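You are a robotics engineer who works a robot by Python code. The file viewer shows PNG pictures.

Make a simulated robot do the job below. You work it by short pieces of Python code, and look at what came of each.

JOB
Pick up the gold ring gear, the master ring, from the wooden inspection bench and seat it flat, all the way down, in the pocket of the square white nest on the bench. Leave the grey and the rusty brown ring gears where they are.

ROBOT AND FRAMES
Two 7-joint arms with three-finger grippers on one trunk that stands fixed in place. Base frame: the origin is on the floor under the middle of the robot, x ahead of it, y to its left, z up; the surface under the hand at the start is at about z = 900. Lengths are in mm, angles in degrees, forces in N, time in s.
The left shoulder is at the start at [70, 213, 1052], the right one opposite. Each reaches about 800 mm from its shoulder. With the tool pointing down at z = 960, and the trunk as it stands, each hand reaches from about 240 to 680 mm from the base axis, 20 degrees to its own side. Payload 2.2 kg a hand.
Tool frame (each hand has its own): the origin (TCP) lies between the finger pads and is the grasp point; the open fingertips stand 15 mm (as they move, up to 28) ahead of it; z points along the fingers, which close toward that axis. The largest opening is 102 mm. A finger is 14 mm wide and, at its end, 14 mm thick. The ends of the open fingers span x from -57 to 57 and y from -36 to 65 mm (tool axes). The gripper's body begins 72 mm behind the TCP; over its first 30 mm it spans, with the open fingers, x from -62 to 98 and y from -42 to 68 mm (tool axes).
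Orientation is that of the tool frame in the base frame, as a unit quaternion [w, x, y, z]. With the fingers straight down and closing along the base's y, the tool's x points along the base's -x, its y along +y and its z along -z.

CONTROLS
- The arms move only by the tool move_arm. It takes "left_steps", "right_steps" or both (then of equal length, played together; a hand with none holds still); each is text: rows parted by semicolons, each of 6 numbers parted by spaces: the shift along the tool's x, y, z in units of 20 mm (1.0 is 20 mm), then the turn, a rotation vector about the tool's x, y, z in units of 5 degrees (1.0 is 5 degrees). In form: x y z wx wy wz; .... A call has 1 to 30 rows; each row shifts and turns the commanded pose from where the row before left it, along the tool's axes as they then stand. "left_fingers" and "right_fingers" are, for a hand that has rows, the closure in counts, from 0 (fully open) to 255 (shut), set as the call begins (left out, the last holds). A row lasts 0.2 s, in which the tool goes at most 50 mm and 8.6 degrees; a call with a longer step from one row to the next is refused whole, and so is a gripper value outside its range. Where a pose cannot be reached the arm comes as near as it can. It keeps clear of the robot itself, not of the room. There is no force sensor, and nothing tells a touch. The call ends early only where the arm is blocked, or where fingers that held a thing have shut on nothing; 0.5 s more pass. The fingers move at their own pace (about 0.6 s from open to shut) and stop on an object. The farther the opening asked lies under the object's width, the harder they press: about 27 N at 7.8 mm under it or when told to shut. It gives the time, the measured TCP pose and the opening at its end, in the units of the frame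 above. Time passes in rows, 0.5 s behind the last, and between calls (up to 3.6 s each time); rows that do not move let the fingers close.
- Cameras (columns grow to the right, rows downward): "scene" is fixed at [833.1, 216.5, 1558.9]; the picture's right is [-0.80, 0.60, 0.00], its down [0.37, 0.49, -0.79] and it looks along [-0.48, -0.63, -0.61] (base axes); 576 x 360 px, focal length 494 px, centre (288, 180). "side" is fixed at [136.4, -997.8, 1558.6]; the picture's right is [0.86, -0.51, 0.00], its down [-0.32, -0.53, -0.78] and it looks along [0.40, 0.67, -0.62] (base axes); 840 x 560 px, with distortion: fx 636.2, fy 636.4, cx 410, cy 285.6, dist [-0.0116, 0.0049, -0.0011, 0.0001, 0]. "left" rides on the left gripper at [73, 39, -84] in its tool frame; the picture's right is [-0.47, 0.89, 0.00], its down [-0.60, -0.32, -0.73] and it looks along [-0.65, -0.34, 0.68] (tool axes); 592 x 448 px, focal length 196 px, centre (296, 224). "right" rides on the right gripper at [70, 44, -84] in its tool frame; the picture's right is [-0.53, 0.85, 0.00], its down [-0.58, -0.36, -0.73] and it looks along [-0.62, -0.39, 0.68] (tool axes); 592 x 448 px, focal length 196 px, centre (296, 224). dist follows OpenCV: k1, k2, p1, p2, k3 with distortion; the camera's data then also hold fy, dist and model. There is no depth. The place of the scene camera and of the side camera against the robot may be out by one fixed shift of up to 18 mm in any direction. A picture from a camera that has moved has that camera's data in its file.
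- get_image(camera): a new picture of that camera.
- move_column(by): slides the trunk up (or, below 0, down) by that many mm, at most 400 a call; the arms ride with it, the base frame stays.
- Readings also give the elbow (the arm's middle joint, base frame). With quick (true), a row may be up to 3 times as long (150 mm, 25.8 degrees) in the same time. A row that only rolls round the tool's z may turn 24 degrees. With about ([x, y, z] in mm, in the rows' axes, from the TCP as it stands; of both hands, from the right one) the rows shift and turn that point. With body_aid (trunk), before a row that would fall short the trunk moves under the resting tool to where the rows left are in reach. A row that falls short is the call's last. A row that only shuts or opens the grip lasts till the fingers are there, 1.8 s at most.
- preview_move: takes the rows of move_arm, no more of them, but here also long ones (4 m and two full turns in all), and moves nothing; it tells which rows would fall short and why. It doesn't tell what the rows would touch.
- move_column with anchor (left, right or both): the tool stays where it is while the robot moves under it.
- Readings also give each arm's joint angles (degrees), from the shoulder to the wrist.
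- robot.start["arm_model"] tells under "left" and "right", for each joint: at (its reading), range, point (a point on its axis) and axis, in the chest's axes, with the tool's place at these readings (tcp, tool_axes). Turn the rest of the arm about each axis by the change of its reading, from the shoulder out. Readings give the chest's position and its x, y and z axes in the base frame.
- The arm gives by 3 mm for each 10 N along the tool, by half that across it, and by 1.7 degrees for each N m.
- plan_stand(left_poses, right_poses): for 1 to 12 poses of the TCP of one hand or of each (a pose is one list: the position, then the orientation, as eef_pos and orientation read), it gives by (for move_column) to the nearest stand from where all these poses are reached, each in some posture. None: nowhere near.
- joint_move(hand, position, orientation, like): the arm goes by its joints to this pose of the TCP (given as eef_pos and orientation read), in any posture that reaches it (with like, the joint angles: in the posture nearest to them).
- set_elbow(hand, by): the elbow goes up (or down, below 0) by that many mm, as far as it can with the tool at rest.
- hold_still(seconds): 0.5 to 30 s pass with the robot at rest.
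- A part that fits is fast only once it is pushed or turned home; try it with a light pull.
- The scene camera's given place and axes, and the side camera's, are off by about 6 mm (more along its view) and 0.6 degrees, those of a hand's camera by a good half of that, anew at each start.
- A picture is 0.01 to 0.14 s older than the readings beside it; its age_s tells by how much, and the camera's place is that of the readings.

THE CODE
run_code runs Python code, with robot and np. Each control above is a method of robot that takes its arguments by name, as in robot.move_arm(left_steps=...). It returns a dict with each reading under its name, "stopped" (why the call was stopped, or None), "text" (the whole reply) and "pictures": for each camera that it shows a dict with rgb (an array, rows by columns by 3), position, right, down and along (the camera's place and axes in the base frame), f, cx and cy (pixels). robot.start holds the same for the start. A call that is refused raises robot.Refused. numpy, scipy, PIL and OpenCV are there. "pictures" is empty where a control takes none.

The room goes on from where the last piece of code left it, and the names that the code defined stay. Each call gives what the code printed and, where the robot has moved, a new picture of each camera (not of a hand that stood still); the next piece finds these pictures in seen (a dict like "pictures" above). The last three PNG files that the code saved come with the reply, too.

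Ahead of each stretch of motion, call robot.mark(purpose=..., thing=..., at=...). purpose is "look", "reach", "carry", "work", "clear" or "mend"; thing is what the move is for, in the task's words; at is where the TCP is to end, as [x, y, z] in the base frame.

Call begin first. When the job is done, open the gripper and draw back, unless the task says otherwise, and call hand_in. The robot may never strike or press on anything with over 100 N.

Request:
begin()

```text
The code runs in /workdir/runs/start0.
clock: 0.0
left_eef_pos: [413.8, -4.0, 1218.3]
left_orientation: [0.0, -0.001, 1.0, 0.0]
left_width: 99.7
left_joint angles: [144.6, -1.5, -106.5, 46.5, 142.6, -115.2, 52.2]
left_elbow: [251.0, 177.2, 1294.4]
right_eef_pos: [243.8, -334.4, 1215.6]
right_orientation: [-0.001, 0.0, 1.0, 0.0]
right_width: 99.6
right_joint angles: [21.0, 141.7, 15.9, 95.9, -30.5, 115.2, -162.2]
right_elbow: [9.2, -392.7, 1288.0]
trunk travel left (down, up): [-589.0, 351.0]
chest position: [0.2, 0.4, 1052.6]
chest axes: [[1.0, -0.0002, 0.0], [0.0002, 1.0, 0.0], [0.0, 0.0, 1.0]]
at 0 s; pictures: scene, right, left, side
```

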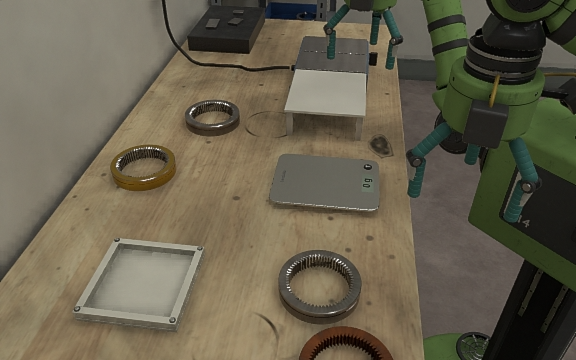

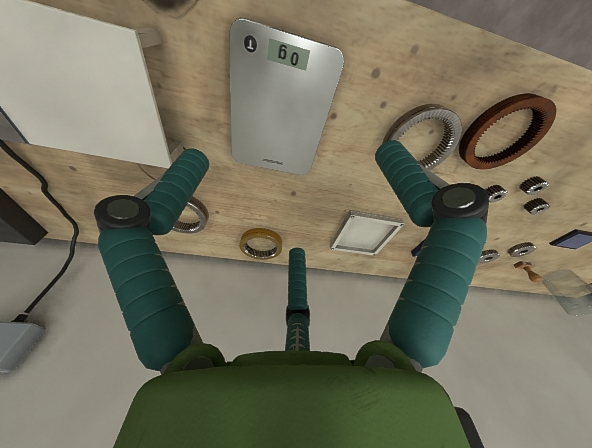

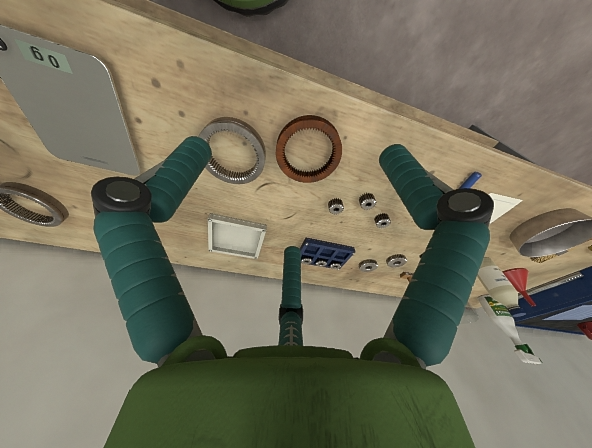

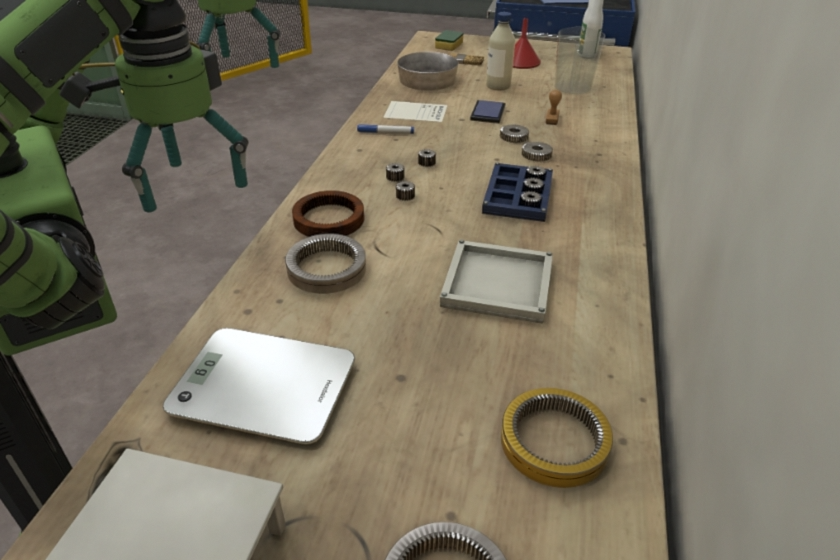

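```python
import numpy as np, cv2, json
from PIL import Image
S=robot.start
print(S.keys())
for k,v in S.items():
    if k not in('pictures',): print(k, v)
for c,p in S['pictures'].items():
    print(c,{k:(v if k!='rgb' else v.shape) for k,v in p.items()})
    Image.fromarray(p['rgb']).save(f'start_{c}.png')
def crop(p,box,s,name):
    im=Image.fromarray(p['rgb'] if isinstance(p,dict) else p).crop(box)
    im=im.resize((im.width*s,im.height*s),Image.BICUBIC); im.save(name)
crop(S['pictures']['side'],(420,220,640,500),4,'a.png')
crop(S['pictures']['scene'],(60,130,230,345),5,'b.png')
print([m for m in dir(robot) if not m.startswith('_')])
```

```text
dict_keys(['stopped', 'text', 'clock', 'left_eef_pos', 'left_orientation', 'left_width', 'left_joint angles', 'left_elbow', 'right_eef_pos', 'right_orientation', 'right_width', 'right_joint angles', 'right_elbow', 'trunk travel left (down, up)', 'chest position', 'chest axes', 'pictures', 'arm_model'])
stopped None
text clock: 0.0
left_eef_pos: [413.8, -4.0, 1218.3]
left_orientation: [0.0, -0.001, 1.0, 0.0]
left_width: 99.7
left_joint angles: [144.6, -1.5, -106.5, 46.5, 142.6, -115.2, 52.2]
left_elbow: [251.0, 177.2, 1294.4]
right_eef_pos: [243.8, -334.4, 1215.6]
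right_orientation: [-0.001, 0.0, 1.0, 0.0]
right_width: 99.6
right_joint angles: [21.0, 141.7, 15.9, 95.9, -30.5, 115.2, -162.2]
right_elbow: [9.2, -392.7, 1288.0]
trunk travel left (down, up): [-589.0, 351.0]
chest position: [0.2, 0.4, 1052.6]
chest axes: [[1.0, -0.0002, 0.0], [0.0002, 1.0, 0.0], [0.0, 0.0, 1.0]]
clock 0.0
left_eef_pos [413.8, -4.0, 1218.3]
left_orientation [0.0, -0.001, 1.0, 0.0]
left_width 99.7
left_joint angles [144.6, -1.5, -106.5, 46.5, 142.6, -115.2, 52.2]
left_elbow [251.0, 177.2, 1294.4]
right_eef_pos [243.8, -334.4, 1215.6]
right_orientation [-0.001, 0.0, 1.0, 0.0]
right_width 99.6
right_joint angles [21.0, 141.7, 15.9, 95.9, -30.5, 115.2, -162.2]
right_elbow [9.2, -392.7, 1288.0]
trunk travel left (down, up) [-589.0, 351.0]
chest position [0.2, 0.4, 1052.6]
chest axes [[1.0, -0.0002, 0.0], [0.0002, 1.0, 0.0], [0.0, 0.0, 1.0]]
arm_model {'left': {'at': [144.58, -1.55, -106.5, 46.51, 142.63, -115.17, 52.21], 'range': [[-66.0, 170.0], [-23.0, 147.0], [-147.0, 147.0], [2.0, 144.0], [-164.0, 164.0], [-115.0, 115.0], [-172.0, 172.0]], 'point': [[70.0, 146.2, 0.0], [70.0, 213.3, 0.0], [122.4, 210.8, 73.7], [251.0, 177.6, 240.4], [308.3, 132.4, 298.9], [413.5, -2.8, 379.6], [413.5, -2.8, 324.6]], 'axis': [[0.0, -1.0, 0.0], [-0.8149, 0.0, 0.5796], [-0.5794, 0.027, -0.8146], [0.7858, 0.2839, -0.5495], [-0.5558, 0.7139, -0.4259], [-0.7892, -0.6141, 0.0003], [-0.0002, 0.0008, 1.0]], 'slides': [False, False, False, False, False, False, False], 'tcp': [413.5, -3.0, 166.1], 'tool_axes': [[-1.0, -0.0016, -0.0002], [-0.0016, 1.0, -0.0008], [0.0002, -0.0008, -1.0]]}, 'right': {'at': [21.02, 141.69, 15.88, 95.89, -30.45, 115.16, -162.17], 'range': [[-66.0, 170.0], [-23.0, 147.0], [-147.0, 147.0], [2.0, 144.0], [-164.0, 164.0], [-115.0, 115.0], [-172.0, 172.0]],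 'point': [[70.0, -146.2, 0.0], [70.0, -213.3, 0.0], [44.5, -269.4, 66.3], [9.2, -394.1, 235.4], [80.3, -386.5, 295.7], [243.4, -334.0, 376.2], [243.5, -334.0, 321.2]], 'axis': [[0.0, -1.0, 0.0], [-0.9335, 0.0, -0.3587], [-0.2815, -0.6199, 0.7324], [-0.4692, 0.7547, 0.4585], [0.8615, 0.2772, 0.4255], [-0.3062, 0.952, -0.0002], [0.0003, -0.0001, -1.0]], 'slides': [False, False, False, False, False, False, False], 'tcp': [243.5, -334.0, 162.7], 'tool_axes': [[-1.0, 0.0001, -0.0003], [0.0001, 1.0, -0.0001], [0.0003, -0.0001, -1.0]]}}
scene {'position': array([ 833.1,  216.5, 1558.9]), 'right': array([-0.7968,  0.6042,  0.    ]), 'down': array([ 0.3683,  0.4857, -0.7928]), 'along': array([-0.479 , -0.6317, -0.6095]), 'f': 494.5, 'cx': 288.0, 'cy': 180.0, 'age_s': 0.107, 'rgb': (360, 576, 3)}
right {'position': array([ 174.2, -289.4, 1298.1]), 'right': array([ 0.5354,  0.8446, -0.0013]), 'down': array([ 0.5767, -0.3645,  0.7311]), 'along': array([ 0.6171, -0.3922, -0.6822]), 'f': 195.9, 'cx': 296.0, 'cy': 224.0, 'age_s': 0.097, 'rgb': (448, 592, 3)}
left {'position': array([ 340. ,   36.6, 1301.4]), 'right': array([4.634e-01, 8.862e-01, 3.000e-04]), 'down': array([ 0.6044, -0.3162,  0.7312]), 'along': array([ 0.6481, -0.3387, -0.6822]), 'f': 195.9, 'cx': 296.0, 'cy': 224.0, 'age_s': 0.111, 'rgb': (448, 592, 3)}
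side {'position': array([ 136.4, -997.8, 1558.6]), 'right': array([ 0.8584, -0.5129,  0.    ]), 'down': array([-0.3184, -0.5328, -0.784 ]), 'along': array([ 0.4021,  0.6731, -0.6207]), 'f': 636.2, 'cx': 410.0, 'cy': 285.6, 'fy': 636.4, 'dist': array([-0.0116,  0.0049, -0.0011,  0.0001,  0.    ]), 'model': 'radial', 'age_s': 0.089, 'rgb': (560, 840, 3)}
['Refused', 'start']
at 0 s; pictures: start_side.png, a.png, b.png
```

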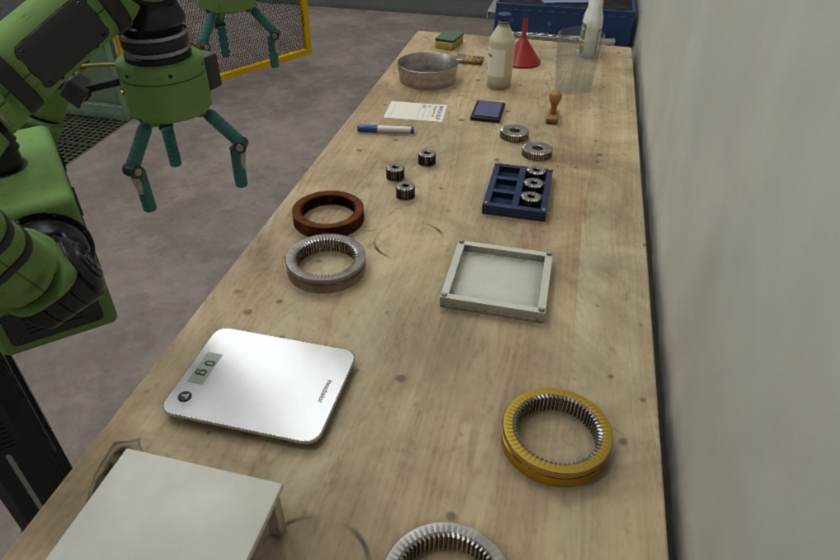

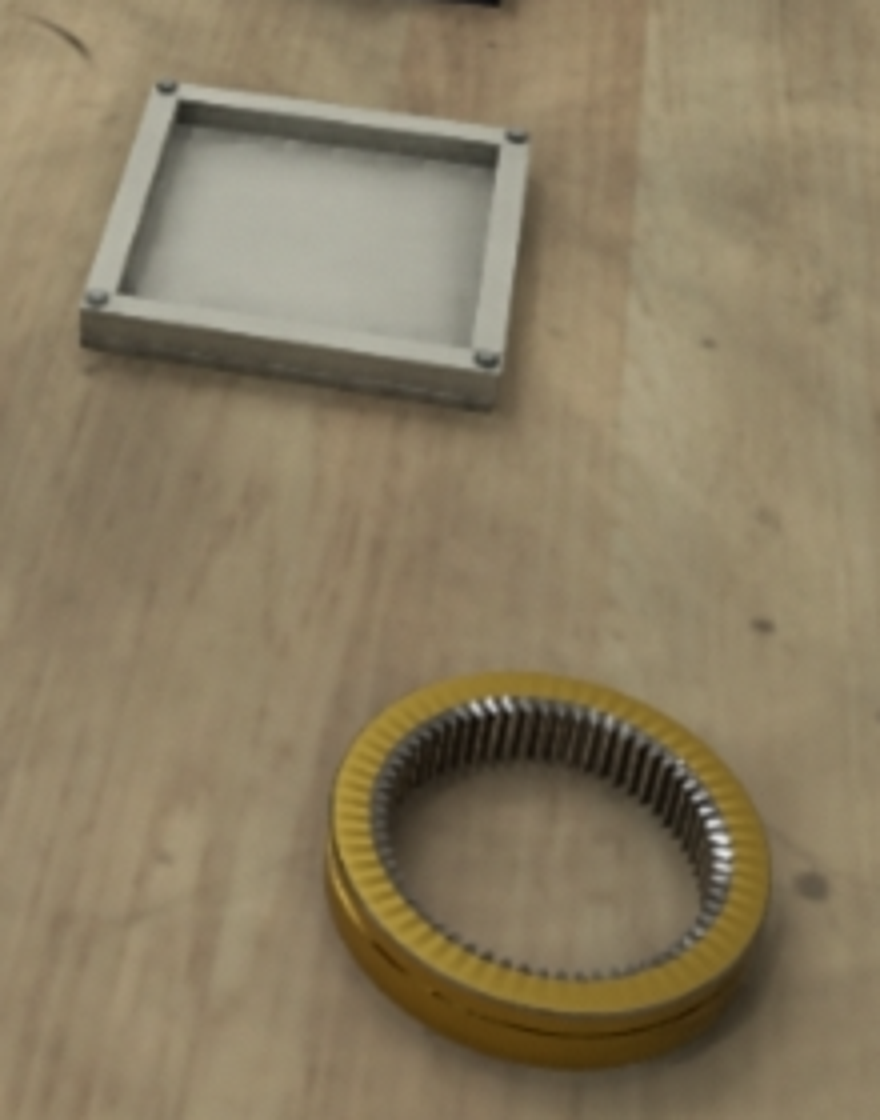

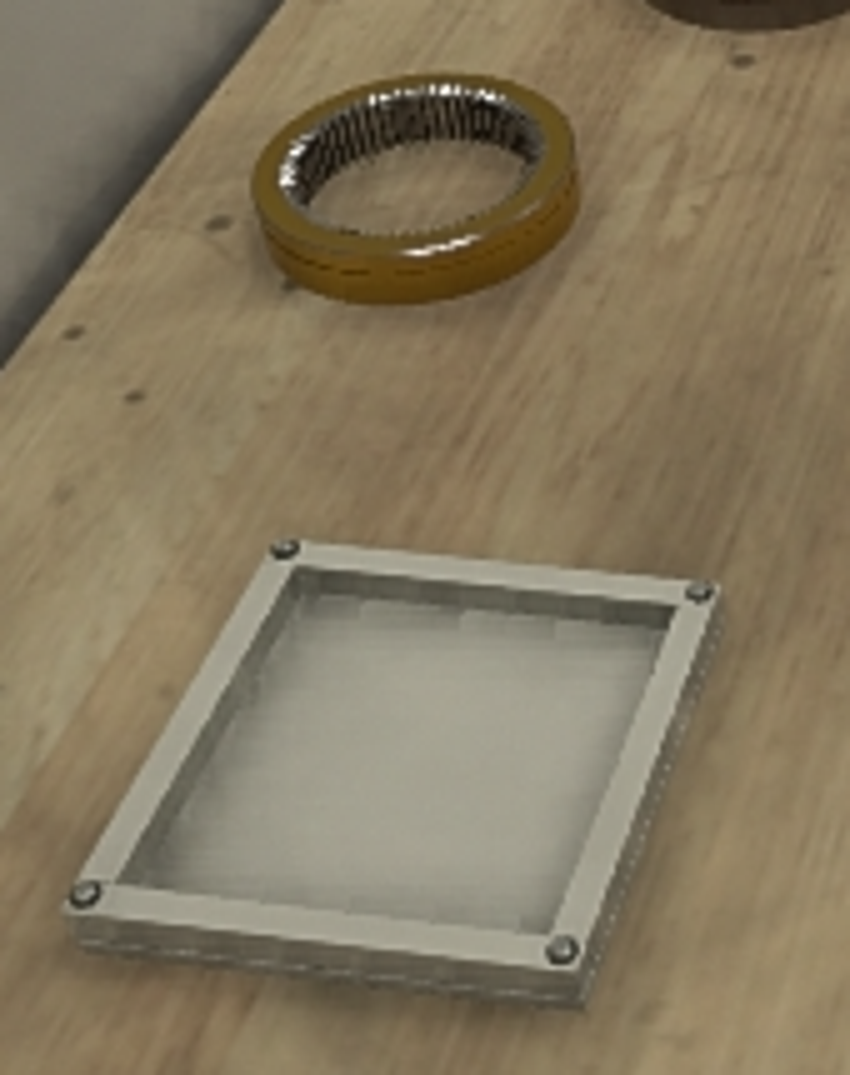

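```python
from scipy.spatial.transform import Rotation as Rot
from scipy.optimize import least_squares
def camR(p):
    R=np.array([p['right'],p['down'],p['along']],float).T
    u,s,vt=np.linalg.svd(R); return u@vt
def proj(p,X):
    X=np.atleast_2d(X).astype(float)
    Y=(X-p['position'])@camR(p)
    x=Y[:,0]/Y[:,2]; y=Y[:,1]/Y[:,2]
    if 'dist' in p:
        k1,k2,p1,p2,k3=p['dist']; r2=x*x+y*y; d=1+k1*r2+k2*r2**2+k3*r2**3
        x,y=x*d+2*p1*x*y+p2*(r2+2*x*x), y*d+p1*(r2+2*y*y)+2*p2*x*y
    return np.c_[p['f']*x+p['cx'],p.get('fy',p['f'])*y+p['cy']]
def ray(p,uv):
    uv=np.atleast_2d(uv).astype(float)
    K=np.array([[p['f'],0,p['cx']],[0,p.get('fy',p['f']),p['cy']],[0,0,1]])
    xy=cv2.undistortPoints(uv.reshape(-1,1,2),K,np.array(p.get('dist',np.zeros(5)),float)).reshape(-1,2)
    d=np.c_[xy,np.ones(len(xy))]@camR(p).T
    return d/np.linalg.norm(d,axis=1,keepdims=True)
def onz(p,uv,z):
    d=ray(p,uv); t=(z-p['position'][2])/d[:,2]; return p['position']+d*t[:,None]
def tri(obs):
    A=np.zeros((3,3));b=np.zeros(3)
    for p,uv in obs:
        d=ray(p,uv)[0]; M=np.eye(3)-np.outer(d,d); A+=M; b+=M@p['position']
    X=np.linalg.solve(A,b)
    return X,[ (proj(p,X)[0]-uv).round(1) for p,uv in obs]
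P=S['pictures']
np.set_printoptions(precision=2,suppress=True,linewidth=160)
sd=lambda x,y:np.array([420+x/4,220+y/4]); sc=lambda x,y:np.array([60+x/5,130+y/5])
scr_side=[sd(166,88),sd(516,135),sd(486,357),sd(97,297)]
scr_scene=[sc(562,948),sc(85,892),sc(285,547),sc(699,592)]
for a,b in zip(scr_side,scr_scene):
    print(tri([(P['side'],a),(P['scene'],b)]))
print(tri([(P['side'],sd(551,842)),(P['scene'],sc(414,163))]))
print(tri([(P['side'],sd(811,886)),(P['scene'],sc(218,222))]))
print(tri([(P['side'],sd(763,626)),(P['scene'],sc(135,397))]))
crop(P['right'],(220,190,420,280),6,'a.png')
crop(P['left'],(180,100,380,280),6,'b.png')
```

```text
(array([ 687.13, -259.71,  931.07]), [array([ 2.6, -0.4]), array([ 3.1, -0. ])])
(array([ 795.35, -365.46,  932.46]), [array([ 3.2, -1.1]), array([3.8, 0.5])])
(array([ 687.97, -472.88,  933.94]), [array([ 3.4, -0.9]), array([3.1, 0.4])])
(array([ 580.63, -366.53,  932.55]), [array([ 2.7, -0.3]), array([ 2.4, -0. ])])
(array([ 553.4 , -663.12,  936.45]), [array([ 4.2, -0.9]), array([2.4, 0.4])])
(array([ 628.78, -705.43,  912.67]), [array([ 4.8, -1.3]), array([2.9, 0.7])])
(array([ 697.61, -614.93,  911.05]), [array([ 4. , -1.3]), array([3. , 0.7])])
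at 0 s; pictures: a.png, b.png
```

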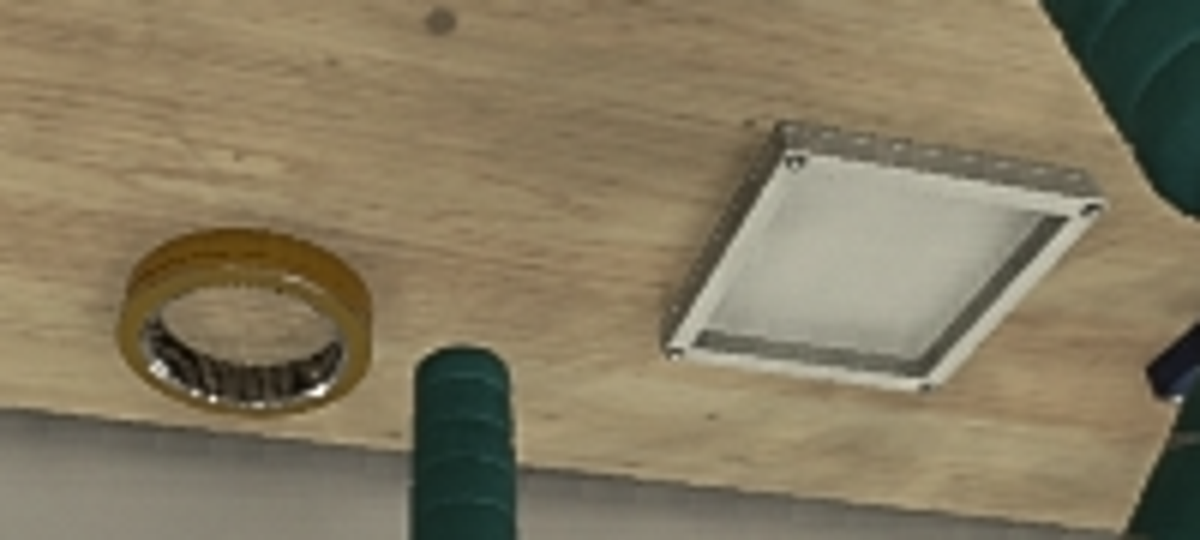

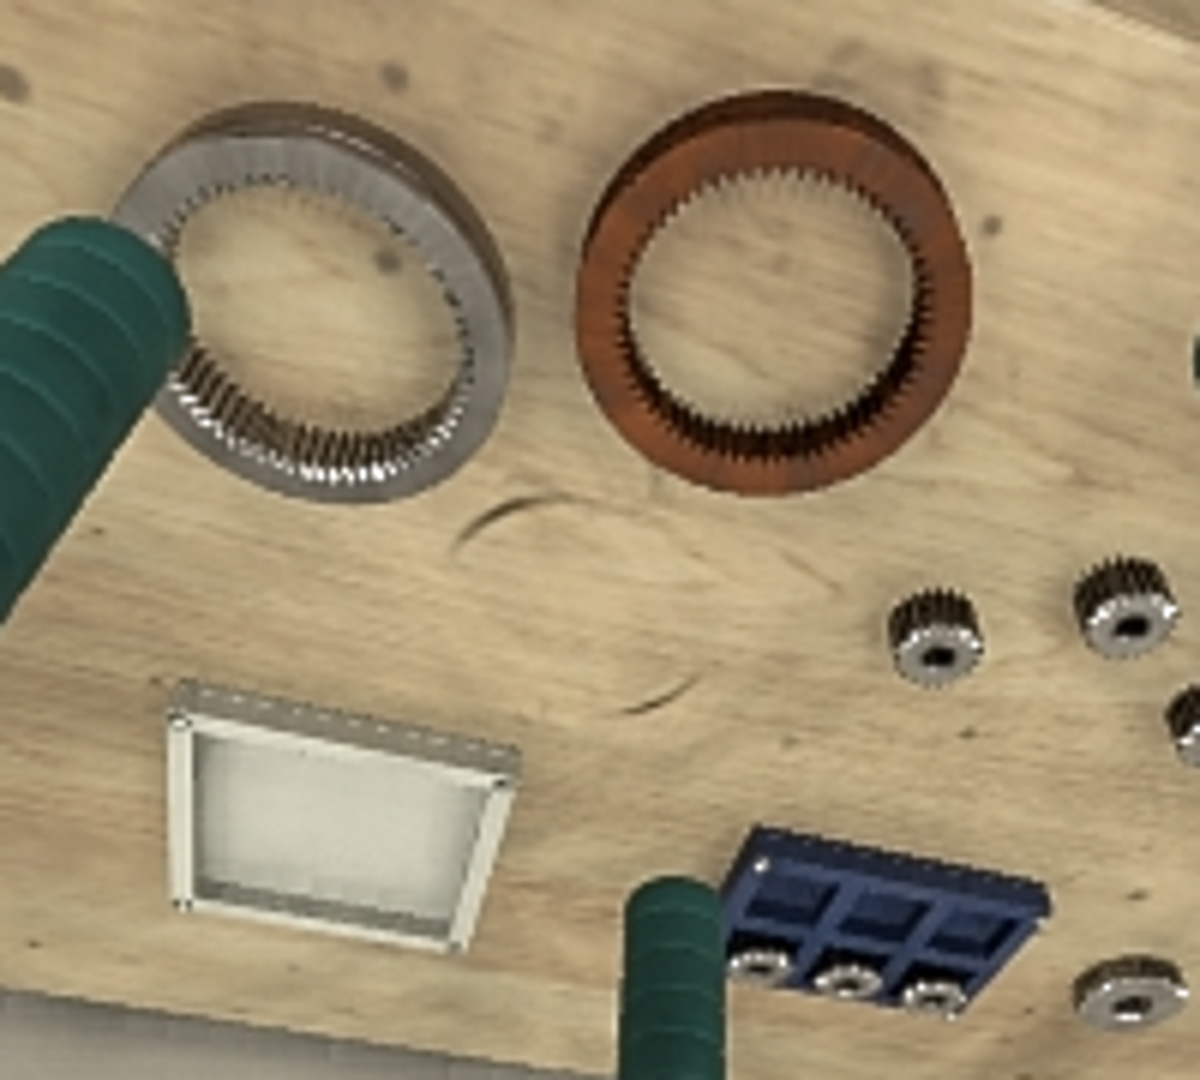

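```python
rr=lambda x,y:np.array([220+x/6,190+y/6]); ll=lambda x,y:np.array([180+x/6,100+y/6])
scr_r=[rr(1091,208),rr(927,387),rr(675,352),rr(796,160)]
scr_l=[ll(503,782),ll(456,945),ll(182,905),ll(180,722)]
for i in range(4):
    print(tri([(P['right'],scr_r[i]),(P['left'],scr_l[i])]))
    print('   ',tri([(P['right'],scr_r[i]),(P['left'],scr_l[i]),(P['side'],scr_side[i]),(P['scene'],scr_scene[i])]))
def ortho(p,z,x0,x1,y0,y1,res):
    xs=np.arange(x1,x0,-res); ys=np.arange(y1,y0,-res)
    XX,YY=np.meshgrid(xs,ys,indexing='ij')
    W=np.c_[XX.ravel(),YY.ravel(),np.full(XX.size,z)]
    uv=proj(p,W)-0.5
    beh=((W-p['position'])@camR(p))[:,2]<=0
    uv[beh]=-10
    return cv2.remap(p['rgb'],uv[:,0].reshape(XX.shape).astype('f4'),uv[:,1].reshape(XX.shape).astype('f4'),cv2.INTER_CUBIC)
ims=[ortho(P[c],905,150,900,-900,0,1.0) for c in('side','scene','right','left')]
Image.fromarray(np.hstack(ims[:2])).save('a.png');Image.fromarray(np.hstack(ims[2:])).save('b.png')
```

```text
(array([ 687.6 , -253.99,  913.91]), [array([0. , 0.1]), array([ 0. , -0.1])])
    (array([ 685.78, -255.79,  922.62]), [array([0.3, 2.2]), array([-1.2,  1.9]), array([0.5, 2.7]), array([5.8, 4.7])])
(array([ 799.02, -364.31,  912.18]), [array([-0., -0.]), array([-0.,  0.])])
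    (array([ 794.63, -363.49,  922.83]), [array([0.7, 1.9]), array([-1. ,  1.9]), array([1.4, 3.1]), array([6.3, 5. ])])
(array([ 689.06, -472.59,  914.77]), [array([0. , 0.4]), array([ 0. , -0.4])])
    (array([ 686.77, -470.94,  924.69]), [array([0.6, 2.4]), array([-1. ,  1.5]), array([1.2, 3.3]), array([5.2, 4.4])])
(array([ 578.94, -361.98,  916.23]), [array([0. , 0.3]), array([-0. , -0.3])])
    (array([ 578.81, -362.89,  924.32]), [array([0.3, 2.5]), array([-1.1,  1.9]), array([0.2, 2.9]), array([4.8, 4. ])])
at 0 s; pictures: a.png, b.png
```

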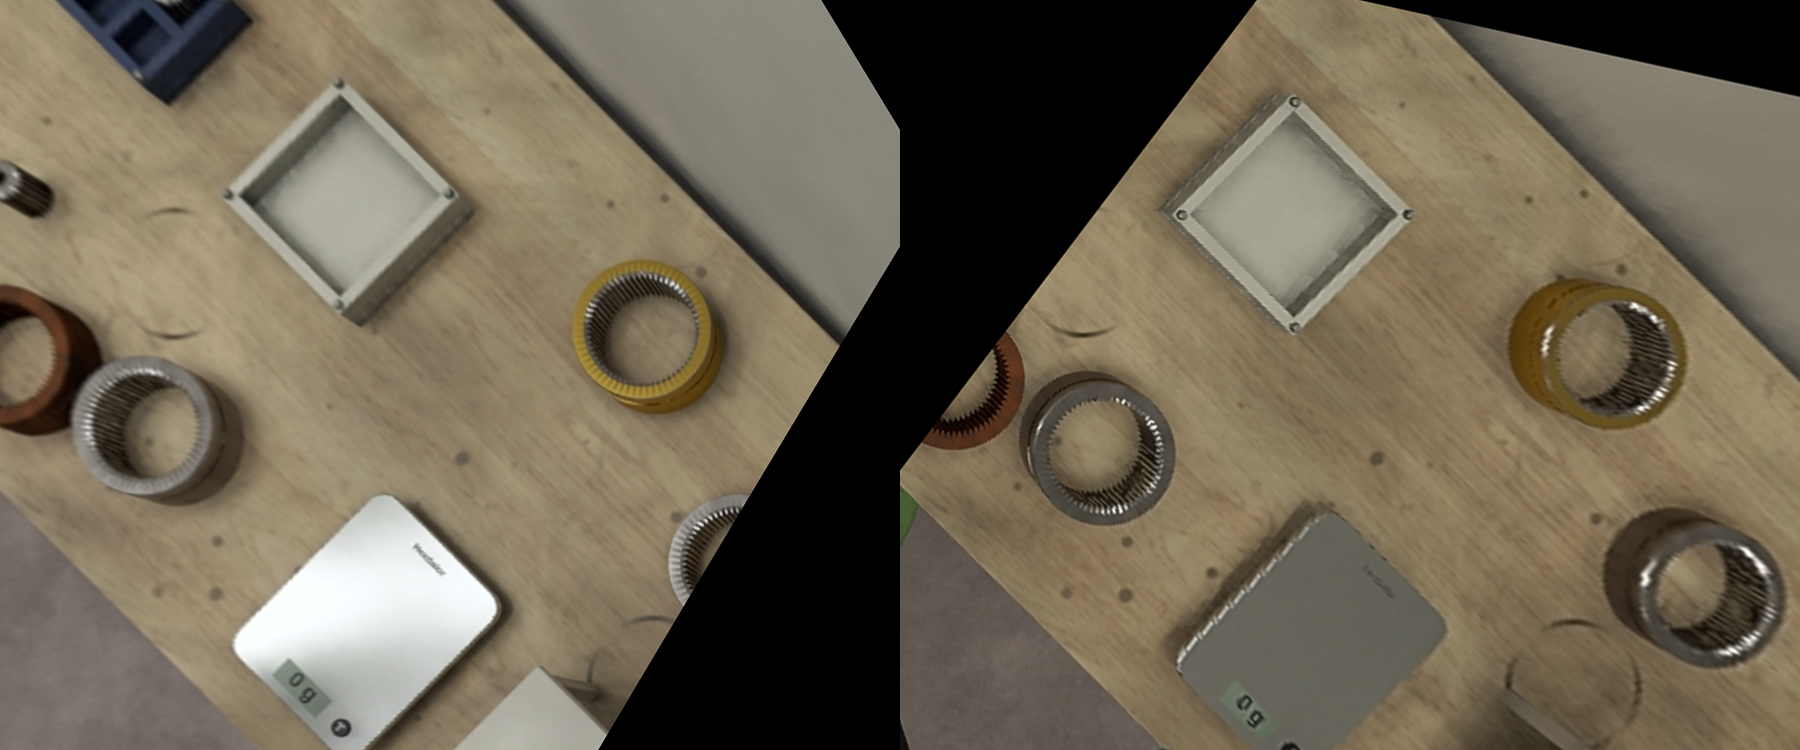

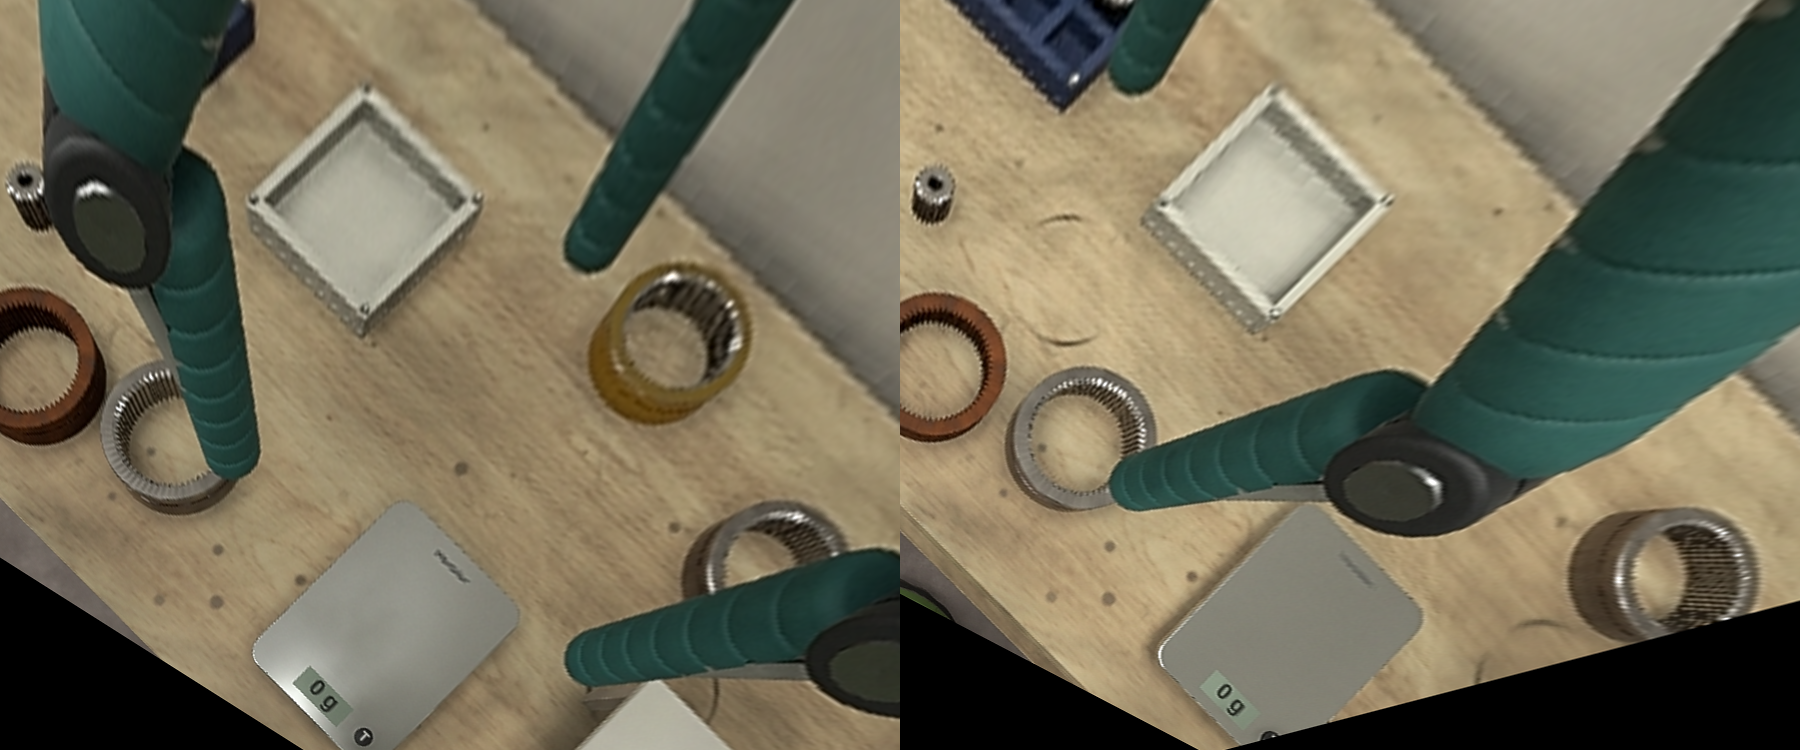

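```python
crop(P['side'],(100,60,280,230),6,'a.png')
crop(P['scene'],(390,80,570,240),6,'b.png')
crop(P['side'],(490,375,630,495),8,'c.png')
```

```text
at 0 s; pictures: a.png, b.png, c.png
```

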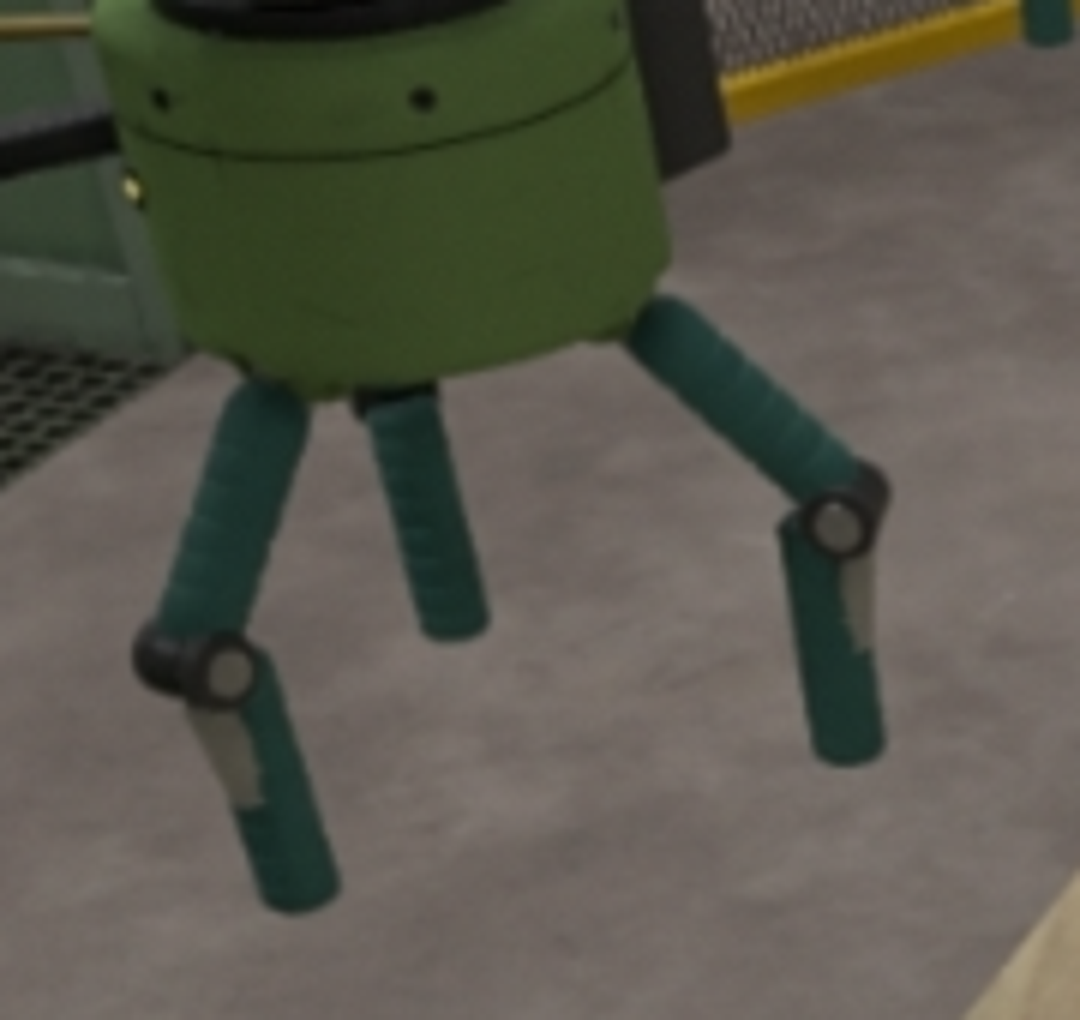

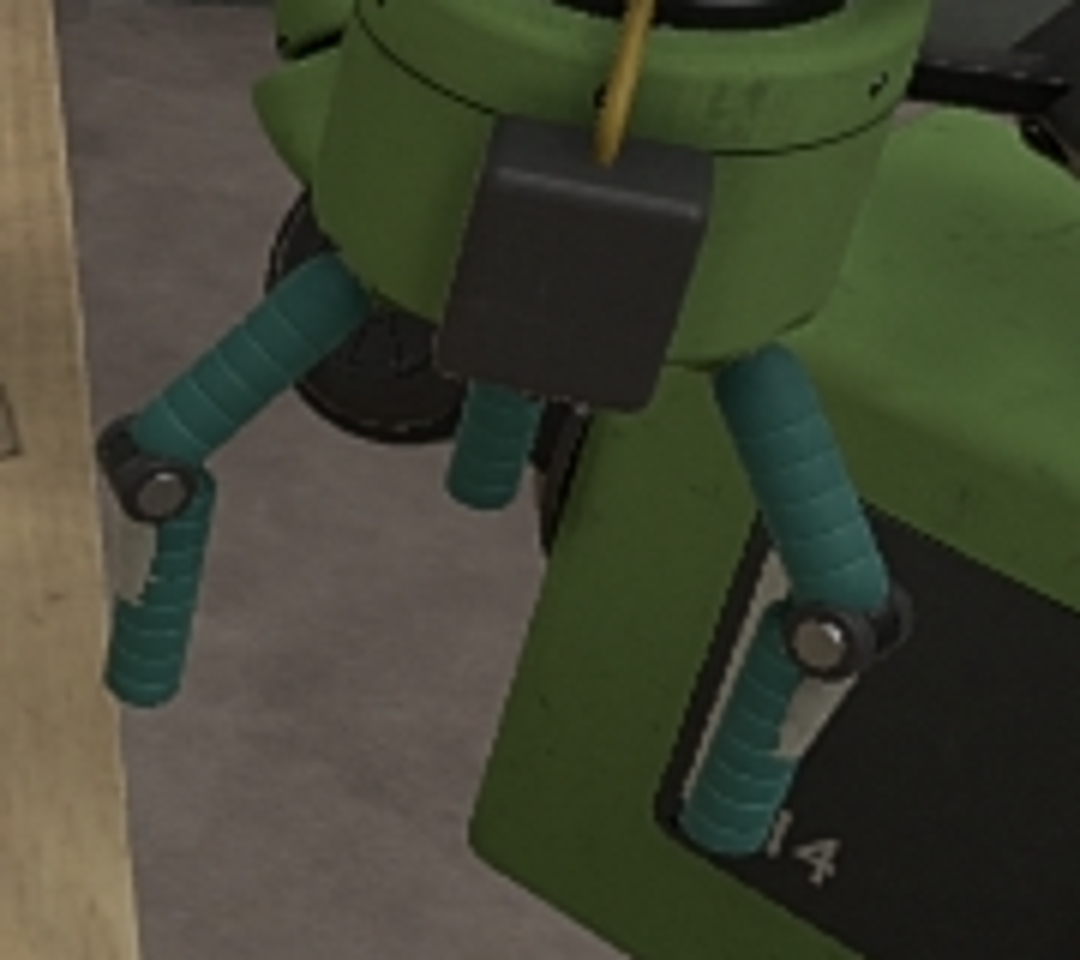

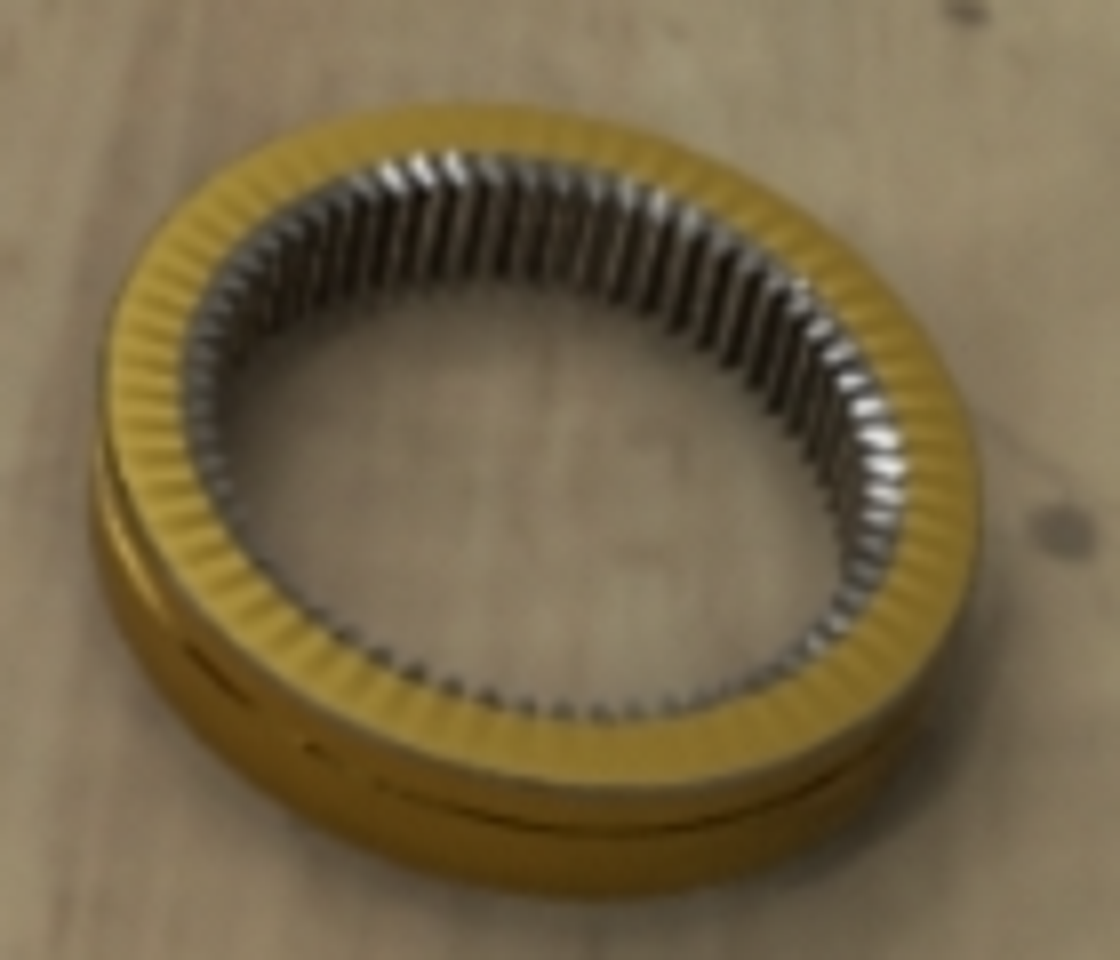

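```python
K={'side':{0:(462,458),1:(217,541),2:(216,594),3:(158,592),4:(150,441),5:(611,203),6:(665,198),7:(701,273),8:(487,112),9:(46,120)},
'scene':{0:(477,458),1:(227,541),2:(226,595),3:(167,593),5:(629,199),6:(684,193),7:(721,269),8:(502,105),10:(312,573),11:(696,518),12:(117,486)},
'right':{0:(461,468),1:(218,550),2:(216,602),3:(159,599),4:(151,451),8:(485,127),10:(300,580),11:(674,527),12:(111,496)},
'left':{1:(209,546),2:(208,598),3:(151,596),4:(143,448),5:(598,211),9:(39,132),10:(292,576),12:(103,492)}}
def blob(p,x,y,z,w=12):
    res=0.25
    im=ortho(p,z,x-w,x+w,y-w,y+w,res).astype('f4').mean(2)
    g=cv2.GaussianBlur(im,(0,0),2.5/res)-cv2.GaussianBlur(im,(0,0),6/res)
    n=im.shape[0]; a=int(n/2-4/res); b=int(n/2+4/res)
    r,c=np.unravel_index(np.argmin(g[a:b,a:b]),(b-a,b-a)); r+=a;c+=a
    return proj(p,[x+w-r*res,y+w-c*res,z])[0]
def Rq(q): return Rot.from_quat([q[1],q[2],q[3],q[0]]).as_matrix()
views={c:dict(cam=c,p=P[c]) for c in P}
for h in('left','right'): views[h].update(R=Rq(S[h+'_orientation']),t=np.array(S[h+'_eef_pos']))
obs=[]
for c in K:
    for k,(cc,r) in K[c].items(): obs.append((c,('k',k),blob(P[c],900-r,-cc,905),0.4))
for c,L in(('side',scr_side),('scene',scr_scene),('right',scr_r),('left',scr_l)):
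    for i in range(4): obs.append((c,('s',i),L[i],0.4))
# fingertips
tips=np.array([[0,57,15],[49.4,-28.5,15],[-49.4,-28.5,15]],float)
def draw(p,pts,box,s,name,lines=()):
    im=Image.fromarray(p['rgb']).crop(box); im=np.array(im.resize((im.width*s,im.height*s),Image.BICUBIC))
    if len(pts):
      for uv in proj(p,pts):
        cv2.circle(im,tuple(int(round(v)) for v in (uv-box[:2])*s),3,(255,0,0),-1)
    for L in lines:
        uv=((proj(p,L)-box[:2])*s-0.5)*16
        cv2.polylines(im,[uv.round().astype('i4')],False,(255,0,255),1,cv2.LINE_AA,4)
    if name: Image.fromarray(im).save(name)
    return im
def circ(c,r,n=90):
    a=np.linspace(0,2*np.pi,n+1); return np.array(c)+np.c_[r*np.cos(a),r*np.sin(a),0*a]
def fing(h):
    v=views[h]; return [circ(t-[0,0,dz],7,24)@v['R'].T+v['t'] for t in tips for dz in(0,20,40)]
draw(P['side'],[],(100,0,300,230),5,'a.png',fing('right')+fing('left'))
draw(P['scene'],[],(310,0,570,240),5,'b.png',fing('right')+fing('left'))
draw(P['right'],[],(120,120,470,330),4,'c.png',fing('right'))
```

```text
at 0 s; pictures: a.png, b.png, c.png
```

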